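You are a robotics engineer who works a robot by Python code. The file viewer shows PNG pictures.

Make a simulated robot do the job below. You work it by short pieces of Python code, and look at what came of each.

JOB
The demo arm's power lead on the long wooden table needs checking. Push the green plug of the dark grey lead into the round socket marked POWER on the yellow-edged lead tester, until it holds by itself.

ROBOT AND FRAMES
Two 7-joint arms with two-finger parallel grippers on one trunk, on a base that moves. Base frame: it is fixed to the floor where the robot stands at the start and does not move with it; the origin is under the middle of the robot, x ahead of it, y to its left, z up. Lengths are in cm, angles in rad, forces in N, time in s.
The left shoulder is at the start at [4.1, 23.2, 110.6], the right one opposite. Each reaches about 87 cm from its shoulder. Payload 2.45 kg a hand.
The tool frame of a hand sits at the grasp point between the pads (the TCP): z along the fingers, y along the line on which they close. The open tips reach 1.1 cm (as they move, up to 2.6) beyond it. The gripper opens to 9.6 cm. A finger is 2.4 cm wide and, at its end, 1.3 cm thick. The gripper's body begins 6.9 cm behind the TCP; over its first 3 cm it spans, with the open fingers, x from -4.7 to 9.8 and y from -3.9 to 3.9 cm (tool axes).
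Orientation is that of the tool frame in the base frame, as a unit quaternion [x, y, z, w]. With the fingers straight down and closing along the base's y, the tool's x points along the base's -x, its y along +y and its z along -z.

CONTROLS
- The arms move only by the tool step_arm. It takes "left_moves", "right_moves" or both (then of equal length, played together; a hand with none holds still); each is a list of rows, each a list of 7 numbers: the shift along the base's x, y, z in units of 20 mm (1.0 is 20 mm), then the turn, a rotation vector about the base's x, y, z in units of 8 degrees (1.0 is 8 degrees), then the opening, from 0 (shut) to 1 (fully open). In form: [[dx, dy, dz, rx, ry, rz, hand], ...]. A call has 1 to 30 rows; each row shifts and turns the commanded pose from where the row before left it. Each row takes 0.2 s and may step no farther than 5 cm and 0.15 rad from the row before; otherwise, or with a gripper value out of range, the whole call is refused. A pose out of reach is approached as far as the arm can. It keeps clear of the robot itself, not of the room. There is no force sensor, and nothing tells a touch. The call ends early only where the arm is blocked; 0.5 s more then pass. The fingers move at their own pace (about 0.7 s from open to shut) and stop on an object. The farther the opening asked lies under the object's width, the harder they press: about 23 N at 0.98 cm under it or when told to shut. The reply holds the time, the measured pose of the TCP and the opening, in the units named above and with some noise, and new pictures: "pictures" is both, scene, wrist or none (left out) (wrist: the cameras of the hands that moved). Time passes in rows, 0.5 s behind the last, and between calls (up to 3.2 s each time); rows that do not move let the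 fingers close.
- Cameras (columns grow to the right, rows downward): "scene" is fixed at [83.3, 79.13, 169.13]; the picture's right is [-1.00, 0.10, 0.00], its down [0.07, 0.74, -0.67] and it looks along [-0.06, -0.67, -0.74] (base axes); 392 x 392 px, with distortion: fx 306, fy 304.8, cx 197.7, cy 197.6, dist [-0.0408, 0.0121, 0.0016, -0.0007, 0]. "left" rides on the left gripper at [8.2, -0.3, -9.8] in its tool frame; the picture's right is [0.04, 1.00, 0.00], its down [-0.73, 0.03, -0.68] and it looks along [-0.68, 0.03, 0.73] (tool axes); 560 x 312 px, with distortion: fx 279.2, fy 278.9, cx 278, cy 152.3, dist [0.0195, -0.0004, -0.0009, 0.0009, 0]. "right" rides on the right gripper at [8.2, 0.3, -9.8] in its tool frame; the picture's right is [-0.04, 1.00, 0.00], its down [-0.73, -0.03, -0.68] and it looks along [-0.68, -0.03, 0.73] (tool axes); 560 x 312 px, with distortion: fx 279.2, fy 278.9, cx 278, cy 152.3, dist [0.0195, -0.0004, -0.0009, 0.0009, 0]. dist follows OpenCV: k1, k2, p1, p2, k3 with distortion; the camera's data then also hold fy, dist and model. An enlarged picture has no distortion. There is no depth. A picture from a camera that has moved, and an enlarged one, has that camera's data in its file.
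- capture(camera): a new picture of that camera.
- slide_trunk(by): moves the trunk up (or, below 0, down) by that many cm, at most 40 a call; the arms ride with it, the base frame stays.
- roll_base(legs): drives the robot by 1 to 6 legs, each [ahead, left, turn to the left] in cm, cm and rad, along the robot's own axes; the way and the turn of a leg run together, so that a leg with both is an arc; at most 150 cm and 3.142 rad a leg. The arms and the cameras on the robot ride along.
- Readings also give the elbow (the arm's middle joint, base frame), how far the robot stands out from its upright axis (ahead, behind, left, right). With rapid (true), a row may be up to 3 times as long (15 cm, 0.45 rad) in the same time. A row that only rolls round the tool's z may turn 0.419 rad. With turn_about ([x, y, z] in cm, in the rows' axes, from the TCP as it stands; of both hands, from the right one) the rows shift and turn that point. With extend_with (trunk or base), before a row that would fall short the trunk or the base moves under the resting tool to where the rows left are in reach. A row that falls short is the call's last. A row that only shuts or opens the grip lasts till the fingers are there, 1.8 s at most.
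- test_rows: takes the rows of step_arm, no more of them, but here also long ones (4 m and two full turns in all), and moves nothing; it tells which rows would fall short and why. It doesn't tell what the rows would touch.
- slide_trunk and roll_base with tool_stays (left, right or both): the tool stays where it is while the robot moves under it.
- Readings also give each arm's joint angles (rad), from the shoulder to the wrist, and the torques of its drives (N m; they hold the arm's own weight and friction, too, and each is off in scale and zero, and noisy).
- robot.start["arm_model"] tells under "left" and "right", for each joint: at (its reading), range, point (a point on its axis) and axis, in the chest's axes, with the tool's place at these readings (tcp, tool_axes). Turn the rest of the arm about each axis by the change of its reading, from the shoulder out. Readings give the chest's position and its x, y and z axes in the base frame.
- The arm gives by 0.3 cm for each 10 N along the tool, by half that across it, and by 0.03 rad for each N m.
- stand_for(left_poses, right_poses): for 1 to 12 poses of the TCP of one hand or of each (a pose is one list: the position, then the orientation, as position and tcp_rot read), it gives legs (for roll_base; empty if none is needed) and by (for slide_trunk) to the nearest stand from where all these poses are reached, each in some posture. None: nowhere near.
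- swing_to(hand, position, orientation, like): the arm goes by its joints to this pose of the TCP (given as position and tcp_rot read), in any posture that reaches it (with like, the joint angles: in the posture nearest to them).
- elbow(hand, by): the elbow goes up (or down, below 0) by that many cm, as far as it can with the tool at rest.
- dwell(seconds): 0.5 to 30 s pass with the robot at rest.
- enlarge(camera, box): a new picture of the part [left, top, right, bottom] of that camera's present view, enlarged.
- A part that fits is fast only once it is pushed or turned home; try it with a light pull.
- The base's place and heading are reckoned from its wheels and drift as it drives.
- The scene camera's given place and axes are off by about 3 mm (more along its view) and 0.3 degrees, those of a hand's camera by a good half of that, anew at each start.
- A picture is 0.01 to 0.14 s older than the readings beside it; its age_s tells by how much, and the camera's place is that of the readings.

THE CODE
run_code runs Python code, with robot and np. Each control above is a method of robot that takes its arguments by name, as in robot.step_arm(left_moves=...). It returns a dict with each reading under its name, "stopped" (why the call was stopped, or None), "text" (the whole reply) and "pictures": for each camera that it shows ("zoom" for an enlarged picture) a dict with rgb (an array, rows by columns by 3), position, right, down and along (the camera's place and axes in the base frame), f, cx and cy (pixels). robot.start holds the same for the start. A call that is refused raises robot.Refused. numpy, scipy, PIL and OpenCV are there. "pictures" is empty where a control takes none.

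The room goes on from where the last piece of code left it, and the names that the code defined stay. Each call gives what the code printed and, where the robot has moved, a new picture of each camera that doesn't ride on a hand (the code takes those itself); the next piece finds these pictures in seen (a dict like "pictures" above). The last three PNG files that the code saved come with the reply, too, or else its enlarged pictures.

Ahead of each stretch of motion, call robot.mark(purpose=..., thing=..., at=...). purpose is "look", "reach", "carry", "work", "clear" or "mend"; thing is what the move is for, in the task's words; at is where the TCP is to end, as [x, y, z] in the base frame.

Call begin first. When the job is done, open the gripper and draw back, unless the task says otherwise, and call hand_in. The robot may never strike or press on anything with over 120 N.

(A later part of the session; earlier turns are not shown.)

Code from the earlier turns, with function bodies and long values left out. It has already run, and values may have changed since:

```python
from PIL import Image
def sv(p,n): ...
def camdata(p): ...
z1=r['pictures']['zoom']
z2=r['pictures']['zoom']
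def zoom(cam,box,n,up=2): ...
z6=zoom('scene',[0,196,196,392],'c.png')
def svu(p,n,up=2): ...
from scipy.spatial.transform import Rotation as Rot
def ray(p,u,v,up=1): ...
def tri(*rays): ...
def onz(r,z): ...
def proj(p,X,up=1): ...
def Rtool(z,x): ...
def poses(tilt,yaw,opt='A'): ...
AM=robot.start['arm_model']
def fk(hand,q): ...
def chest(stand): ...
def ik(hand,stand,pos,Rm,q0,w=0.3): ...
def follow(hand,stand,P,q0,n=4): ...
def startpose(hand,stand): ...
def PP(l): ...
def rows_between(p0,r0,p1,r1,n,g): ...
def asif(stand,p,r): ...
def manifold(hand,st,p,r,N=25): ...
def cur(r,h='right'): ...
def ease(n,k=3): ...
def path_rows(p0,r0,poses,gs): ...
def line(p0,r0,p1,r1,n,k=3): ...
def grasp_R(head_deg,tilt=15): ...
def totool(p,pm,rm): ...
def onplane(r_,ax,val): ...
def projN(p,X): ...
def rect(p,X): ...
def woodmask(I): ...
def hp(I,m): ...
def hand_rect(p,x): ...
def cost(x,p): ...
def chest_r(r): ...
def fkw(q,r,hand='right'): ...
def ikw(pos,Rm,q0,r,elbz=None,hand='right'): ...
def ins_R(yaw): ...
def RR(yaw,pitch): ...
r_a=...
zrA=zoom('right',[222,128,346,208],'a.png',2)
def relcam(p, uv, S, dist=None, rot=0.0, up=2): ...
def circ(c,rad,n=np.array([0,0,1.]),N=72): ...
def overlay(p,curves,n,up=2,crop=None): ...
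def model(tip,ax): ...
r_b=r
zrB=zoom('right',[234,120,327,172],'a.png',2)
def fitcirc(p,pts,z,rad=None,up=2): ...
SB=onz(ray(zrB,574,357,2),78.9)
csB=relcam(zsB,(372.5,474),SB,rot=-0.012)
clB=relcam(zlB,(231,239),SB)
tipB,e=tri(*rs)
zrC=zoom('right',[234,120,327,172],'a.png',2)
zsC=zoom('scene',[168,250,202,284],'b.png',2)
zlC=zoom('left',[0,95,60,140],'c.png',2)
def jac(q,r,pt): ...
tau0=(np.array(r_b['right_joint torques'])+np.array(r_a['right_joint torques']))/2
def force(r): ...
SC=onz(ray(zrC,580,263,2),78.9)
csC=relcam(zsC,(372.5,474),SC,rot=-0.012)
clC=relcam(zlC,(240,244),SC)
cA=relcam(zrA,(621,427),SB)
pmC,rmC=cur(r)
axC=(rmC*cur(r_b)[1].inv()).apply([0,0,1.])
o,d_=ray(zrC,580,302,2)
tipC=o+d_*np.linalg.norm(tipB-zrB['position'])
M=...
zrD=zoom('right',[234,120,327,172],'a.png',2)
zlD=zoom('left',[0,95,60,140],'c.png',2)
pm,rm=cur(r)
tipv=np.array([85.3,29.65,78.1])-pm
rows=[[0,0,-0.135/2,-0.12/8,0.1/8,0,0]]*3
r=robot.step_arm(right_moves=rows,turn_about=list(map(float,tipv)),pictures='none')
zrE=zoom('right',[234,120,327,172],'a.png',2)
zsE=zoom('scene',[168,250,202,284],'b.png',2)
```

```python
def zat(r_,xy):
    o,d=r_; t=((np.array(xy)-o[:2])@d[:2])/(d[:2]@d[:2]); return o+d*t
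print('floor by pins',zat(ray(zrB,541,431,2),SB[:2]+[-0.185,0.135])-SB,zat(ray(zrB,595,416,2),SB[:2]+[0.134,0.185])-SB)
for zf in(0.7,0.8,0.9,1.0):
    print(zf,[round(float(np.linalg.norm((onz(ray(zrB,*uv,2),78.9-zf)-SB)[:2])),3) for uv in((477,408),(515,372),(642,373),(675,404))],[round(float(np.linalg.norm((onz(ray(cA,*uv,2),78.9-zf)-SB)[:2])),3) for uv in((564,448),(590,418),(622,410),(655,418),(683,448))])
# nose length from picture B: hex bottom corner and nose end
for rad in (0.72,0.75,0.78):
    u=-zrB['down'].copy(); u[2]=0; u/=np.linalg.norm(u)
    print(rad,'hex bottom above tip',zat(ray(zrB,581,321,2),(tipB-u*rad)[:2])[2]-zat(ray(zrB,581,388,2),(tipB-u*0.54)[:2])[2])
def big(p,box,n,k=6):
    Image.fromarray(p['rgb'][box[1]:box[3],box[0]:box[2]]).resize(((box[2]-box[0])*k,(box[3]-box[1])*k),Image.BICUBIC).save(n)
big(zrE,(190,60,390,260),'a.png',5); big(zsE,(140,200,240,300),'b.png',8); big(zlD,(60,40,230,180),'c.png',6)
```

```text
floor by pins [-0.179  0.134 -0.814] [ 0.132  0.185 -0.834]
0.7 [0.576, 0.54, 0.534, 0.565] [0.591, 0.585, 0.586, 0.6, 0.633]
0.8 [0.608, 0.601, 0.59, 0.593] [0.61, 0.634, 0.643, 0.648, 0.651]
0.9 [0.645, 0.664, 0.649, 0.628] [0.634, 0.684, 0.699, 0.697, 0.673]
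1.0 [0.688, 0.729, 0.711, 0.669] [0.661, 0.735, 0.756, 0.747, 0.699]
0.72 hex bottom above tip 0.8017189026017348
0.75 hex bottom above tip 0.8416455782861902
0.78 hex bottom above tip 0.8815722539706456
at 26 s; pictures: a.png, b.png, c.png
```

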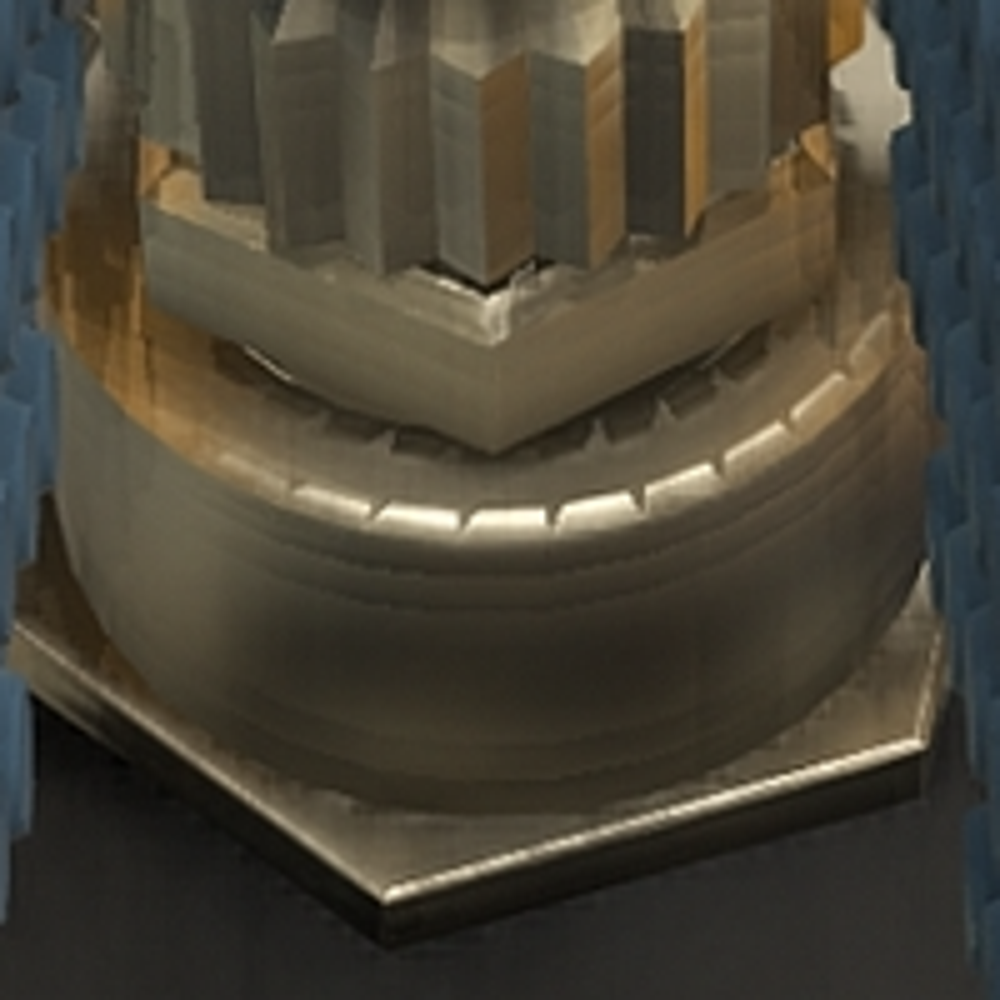

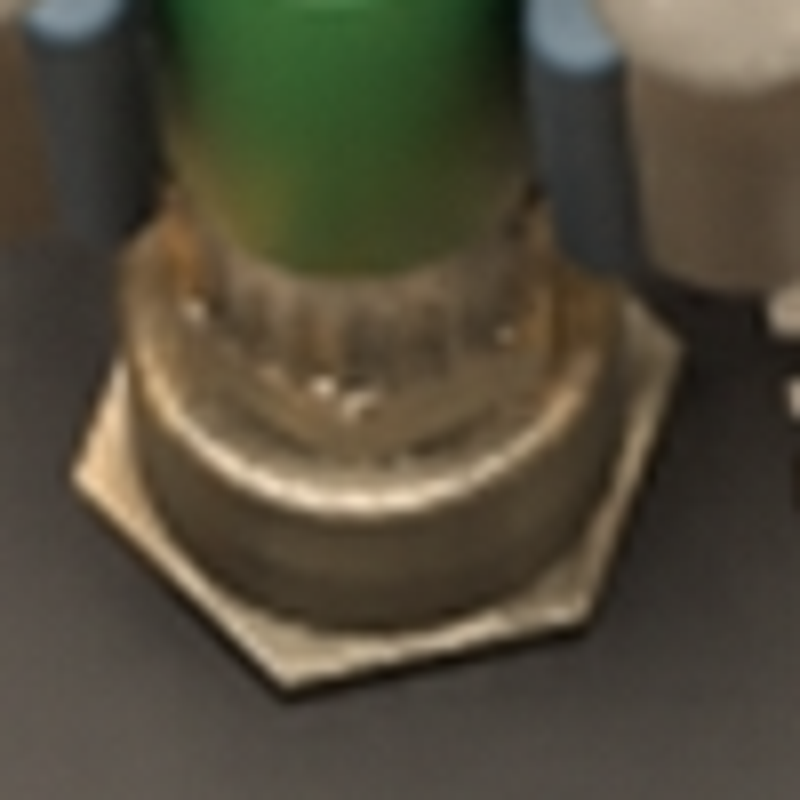

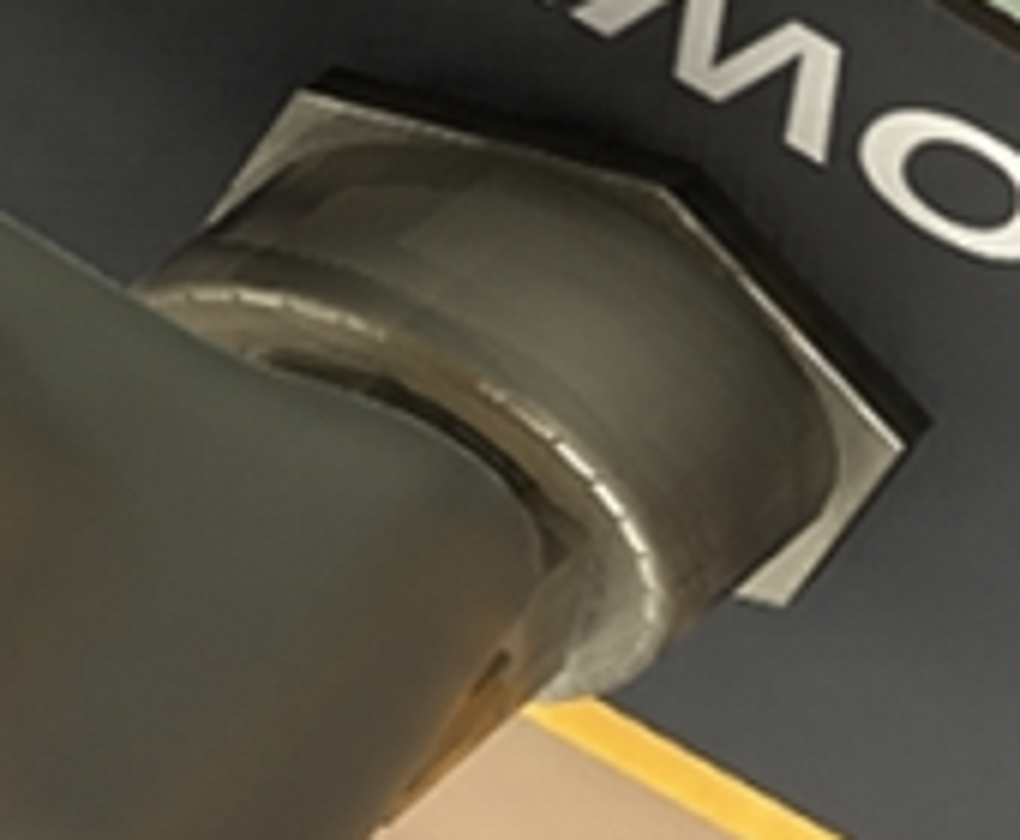

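```python
pm,rm=cur(r); tipv=np.array([85.35,29.7,78.5])-pm
rows=[[0,0,0.25/2,0.4/8,0,0,0]]*4
robot.mark(purpose='work',thing='green plug in the POWER socket (light pull to check)',at=list(map(float,pm+[0,0,0.1])))
r=robot.step_arm(right_moves=rows,turn_about=list(map(float,tipv)),pictures='none'); print(r['right_position'],r['right_tcp_rot'],r['right_grip_width'],r['right_joint torques'],r['stopped']); r_f=r
print(force(r))
zrF=zoom('right',[234,120,327,172],'a.png',2)
zsF=zoom('scene',[168,250,202,284],'b.png',2)
print(camdata(zrF))
```

```text
[84.78, 27.43, 81.49] [0.594, 0.497, 0.486, -0.404] 1.44 [17.36, 2.07, 9.95, 0.76, -1.21, -0.7, -0.08] None
(array([ 1.22 ,  1.553, -0.572]), array([ 0.712,  0.314, -0.234,  0.062,  0.02 ,  0.051,  0.002]))
{'position': array([83.73, 19.59, 91.42]), 'right': array([ 0.983, -0.182, -0.037]), 'down': array([-0.17 , -0.795, -0.582]), 'along': array([ 0.076,  0.578, -0.812]), 'f': 1672.6, 'cx': 265.2, 'cy': 193.7, 'age_s': 0.016}
at 27 s; pictures: scene, a.png, b.png
```

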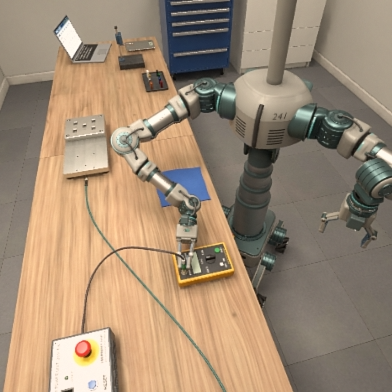

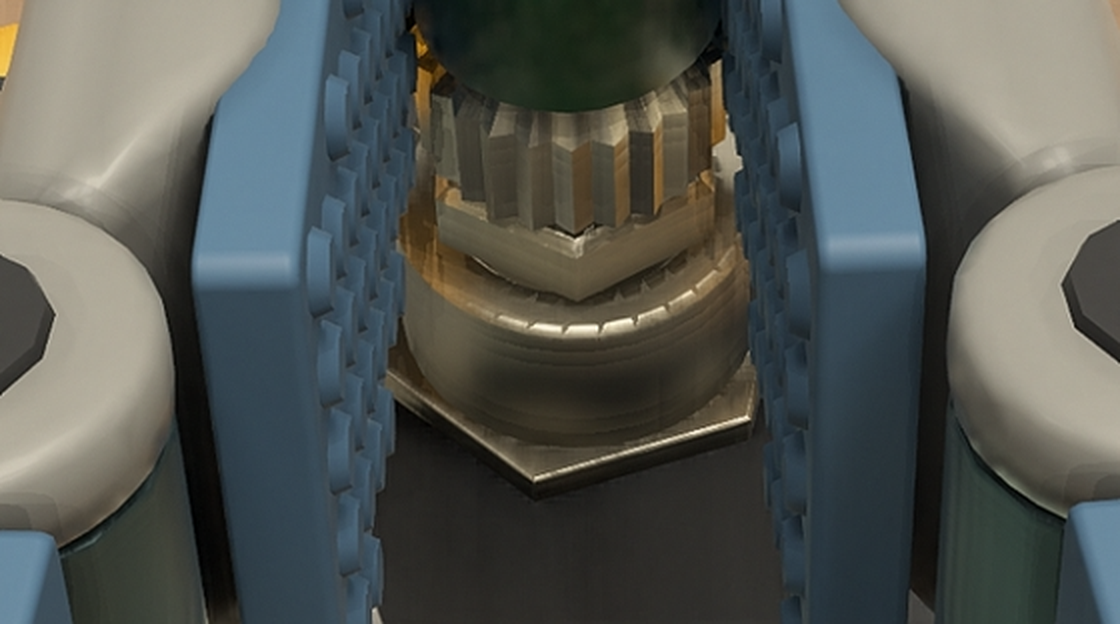

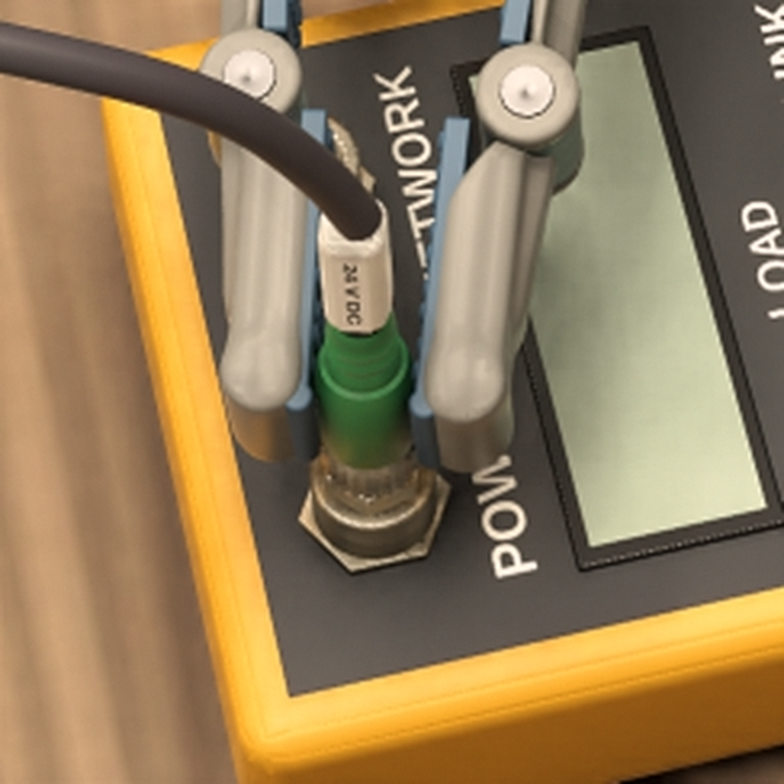

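```python
r=robot.step_arm(right_moves=[[0,0,0.04,0,0,0,0]]*2,pictures='none'); print(r['right_position'],r['right_tcp_rot'],r['right_grip_width'],r['right_joint torques'],r['stopped']); r_g=r
print(force(r))
zrG=zoom('right',[234,120,327,172],'a.png',2)
zsG=zoom('scene',[168,250,202,284],'b.png',2)
print(camdata(zrG))
```

```text
[84.79, 27.42, 81.49] [0.594, 0.499, 0.484, -0.404] 1.44 [18.11, 1.82, 11.59, 1.04, -1.81, -1.06, -0.06] None
(array([ 1.315,  2.015, -3.829]), array([-0.118,  0.187,  0.058, -0.028, -0.01 ,  0.   ,  0.028]))
{'position': array([83.75, 19.6 , 91.6 ]), 'right': array([ 0.983, -0.182, -0.038]), 'down': array([-0.17 , -0.797, -0.58 ]), 'along': array([ 0.075,  0.576, -0.814]), 'f': 1672.6, 'cx': 265.2, 'cy': 193.7, 'age_s': 0.017}
at 28 s; pictures: scene, a.png, b.png
```

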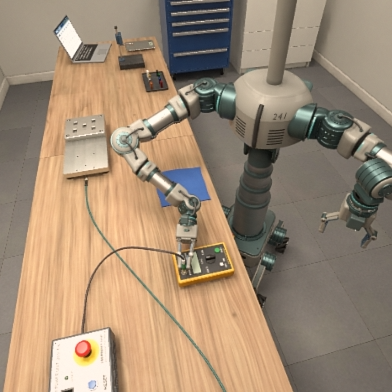

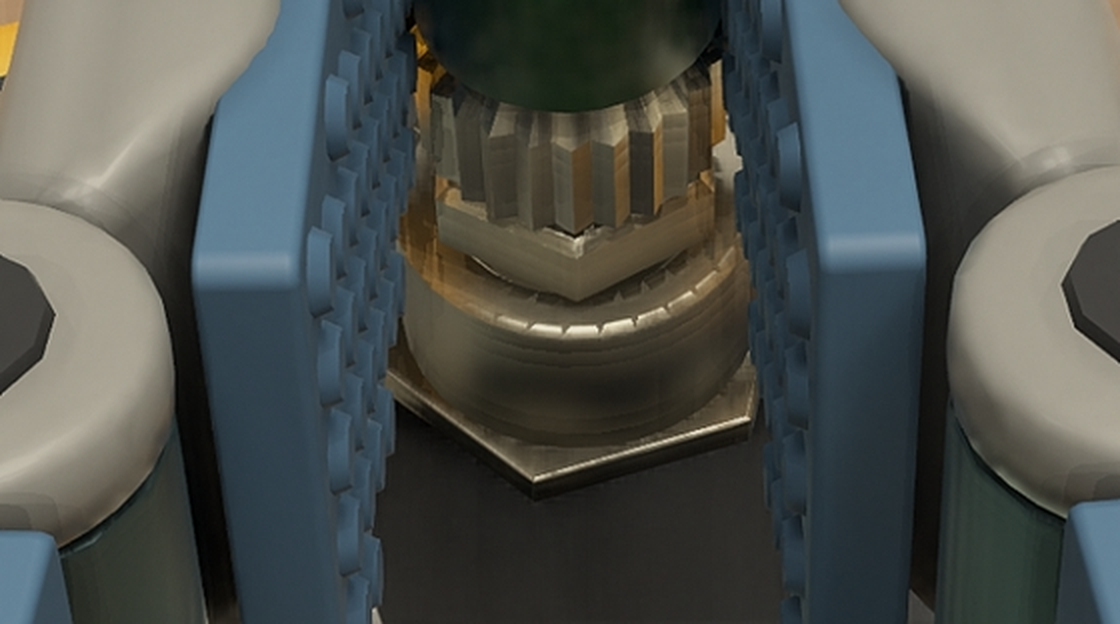

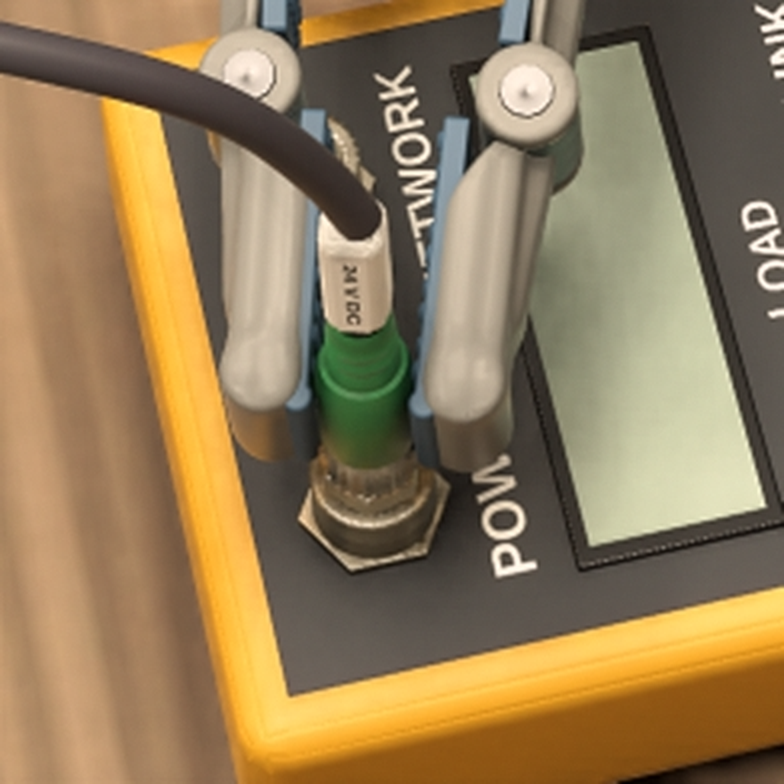

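```python
pm,rm=cur(r)
back=rm.apply([0,0,-1]); back[2]=0; back/=np.linalg.norm(back)
B=[0.6,1.8,3.6,5.8,8.0,10.0,11.3,12.0]; U=[0.15,0.5,1.2,2.5,4.3,6.2,7.4,8.0]
P=[(pm+back*b+[0,0,u],rm) for b,u in zip(B,U)]
rows=[[0,0,0,0,0,0,0.45]]+path_rows(pm,rm,P,[0.45,0.45,0.5,0.6,0.7,0.85,1,1])
t=robot.test_rows(right_moves=rows); print(t['text'])
if t['text'].startswith('every'):
    robot.mark(purpose='clear',thing='green plug in the POWER socket',at=list(map(float,P[-1][0])))
    r=robot.step_arm(right_moves=rows,pictures='none'); print(r['text'])
    zsH=zoom('scene',[168,250,202,284],'a.png',2)
    zlH=zoom('left',[0,95,60,140],'b.png',2)
    R9=robot.capture(camera='right')['pictures']['right']; svu(R9,'c.png')
```

```text
every row is in reach
time: 31.4
left_position: [42.92, 36.93, 103.23]
left_tcp_rot: [-0.474, 0.881, -0.001, 0.0]
left_grip_width: 9.61
left_joint angles: [1.489, 1.203, -0.929, 2.07, -1.393, 2.014, -2.253]
left_joint torques: [13.2, 2.51, 7.53, -1.08, -0.01, -0.12, -0.09]
left_elbow: [14.59, 31.04, 110.07]
right_position: [82.74, 15.48, 89.62]
right_tcp_rot: [0.594, 0.497, 0.484, -0.408]
right_grip_width: 9.55
right_joint angles: [1.506, 0.897, -2.142, 2.489, -0.524, -1.271, -1.297]
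right_joint torques: [13.07, 2.53, 7.18, 1.22, -1.3, -0.44, -0.09]
right_elbow: [105.13, -19.28, 105.41]
right joints allow a turn about the tool's z of: [6.283, -1.92]
trunk travel left (down, up): [-27.8, 28.9]
robot x, y, heading: [49.48, -14.95, 0.981]
stands out: [47.2, 30.3, 62.2, 56.0]
chest position: [51.14, -12.78, 110.73]
chest axes: [[0.5505, 0.8289, -0.0999], [-0.8331, 0.5532, -0.0009], [0.0545, 0.0837, 0.995]]
at 31 s; pictures: scene, a.png, b.png, c.png
```

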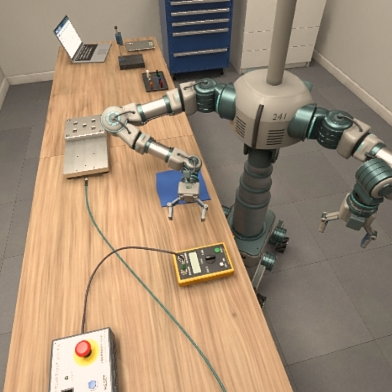

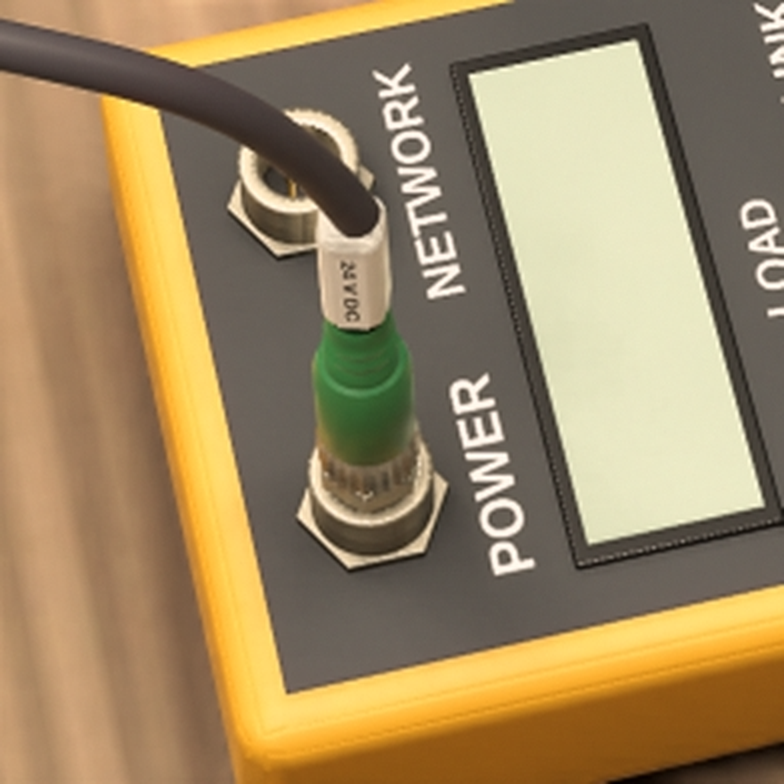

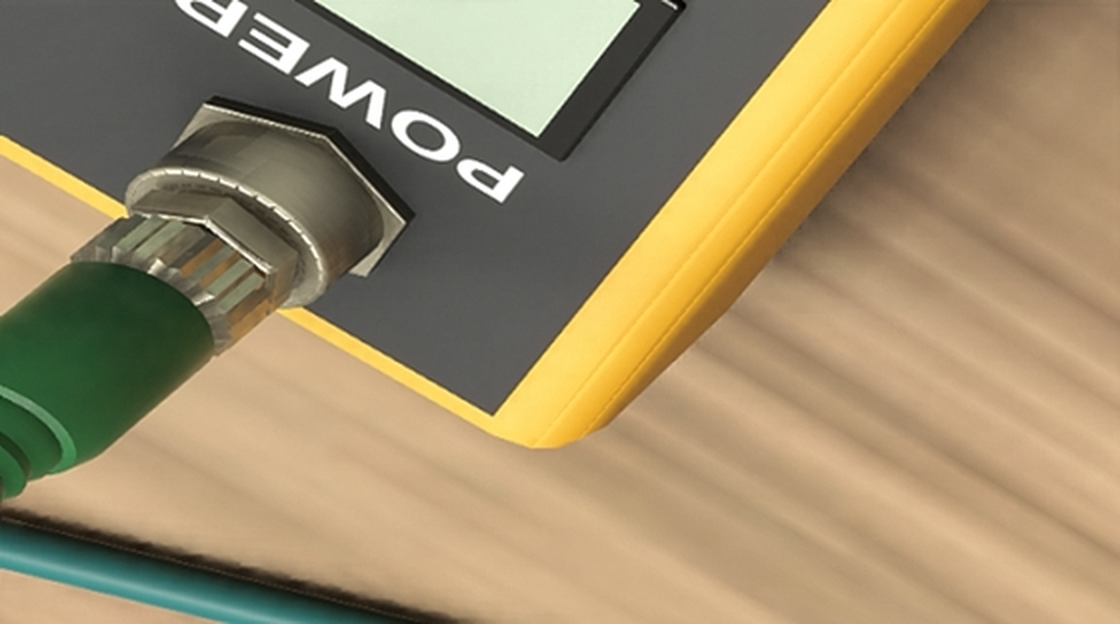

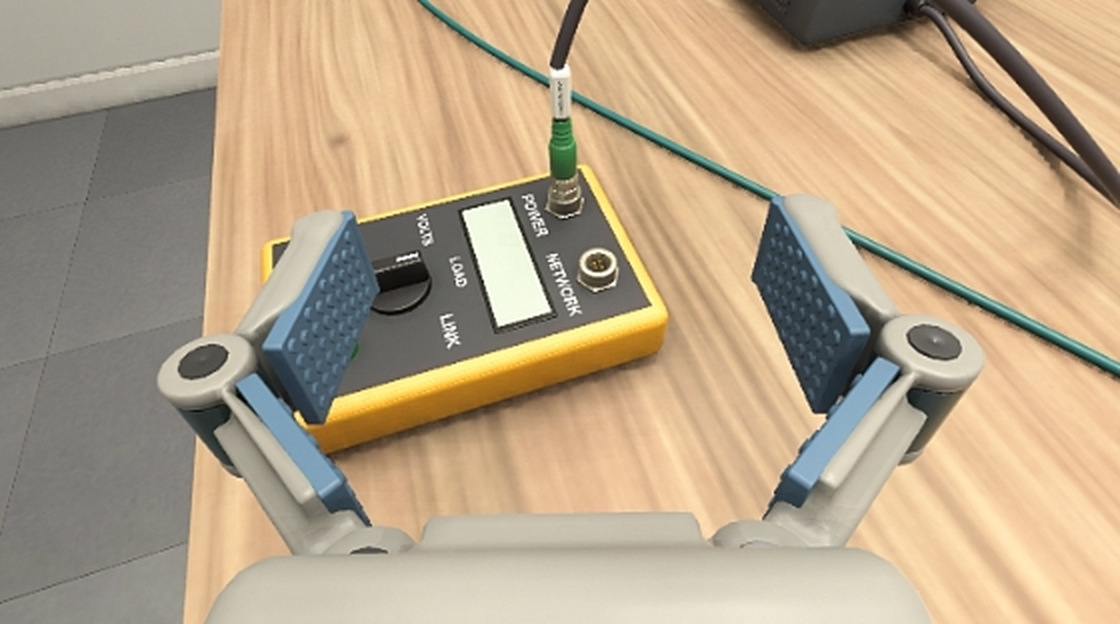

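```python
zrH=zoom('right',[236,62,329,114],'a.png',2)
zt=robot.enlarge(camera='scene',box=[165,230,245,310])['pictures']['zoom']
zb=robot.enlarge(camera='scene',box=[50,155,120,225])['pictures']['zoom']
Image.fromarray(np.vstack([np.hstack([z1['rgb'],zt['rgb']]),np.hstack([z2['rgb'],zb['rgb']])])).save('b.png')
zp=robot.enlarge(camera='scene',box=[0,196,196,392])['pictures']['zoom']
Image.fromarray(np.hstack([z6['rgb'],zp['rgb']])).save('c.png')
```

```text
at 31 s; pictures: a.png, b.png, c.png
```

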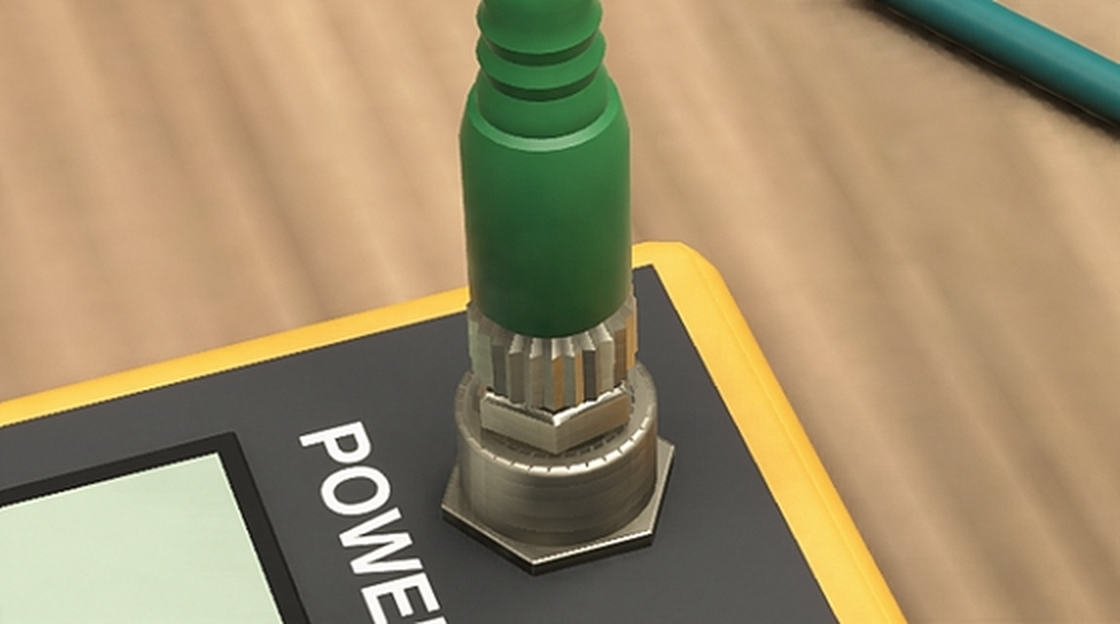

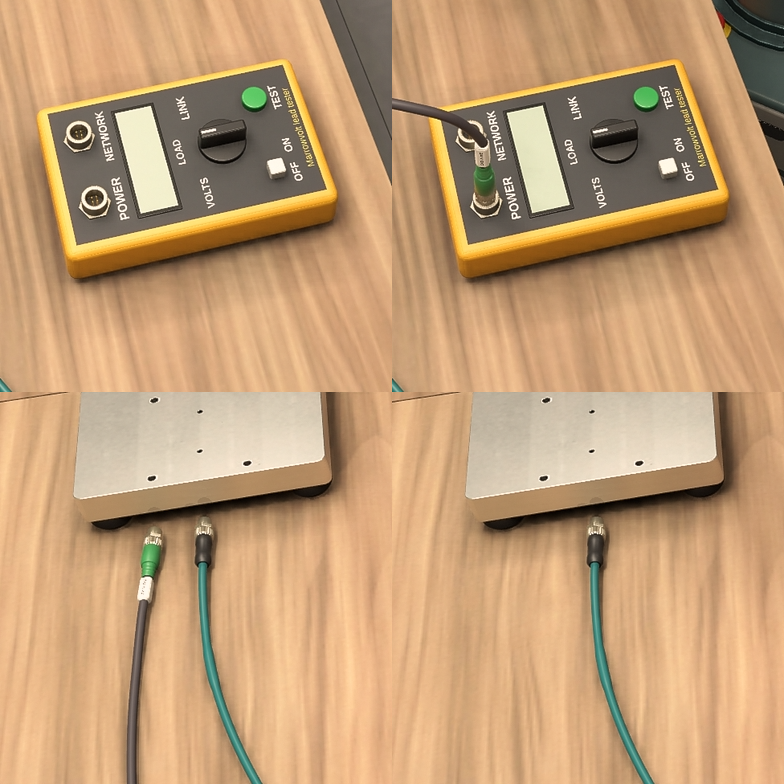

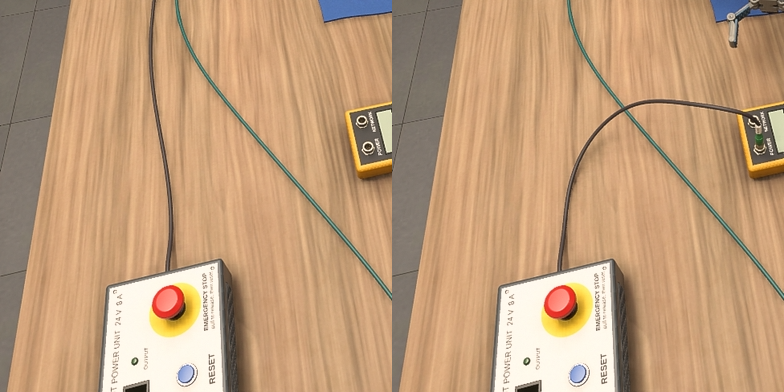

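Request:
hand_in()

```text
Handed in.
```

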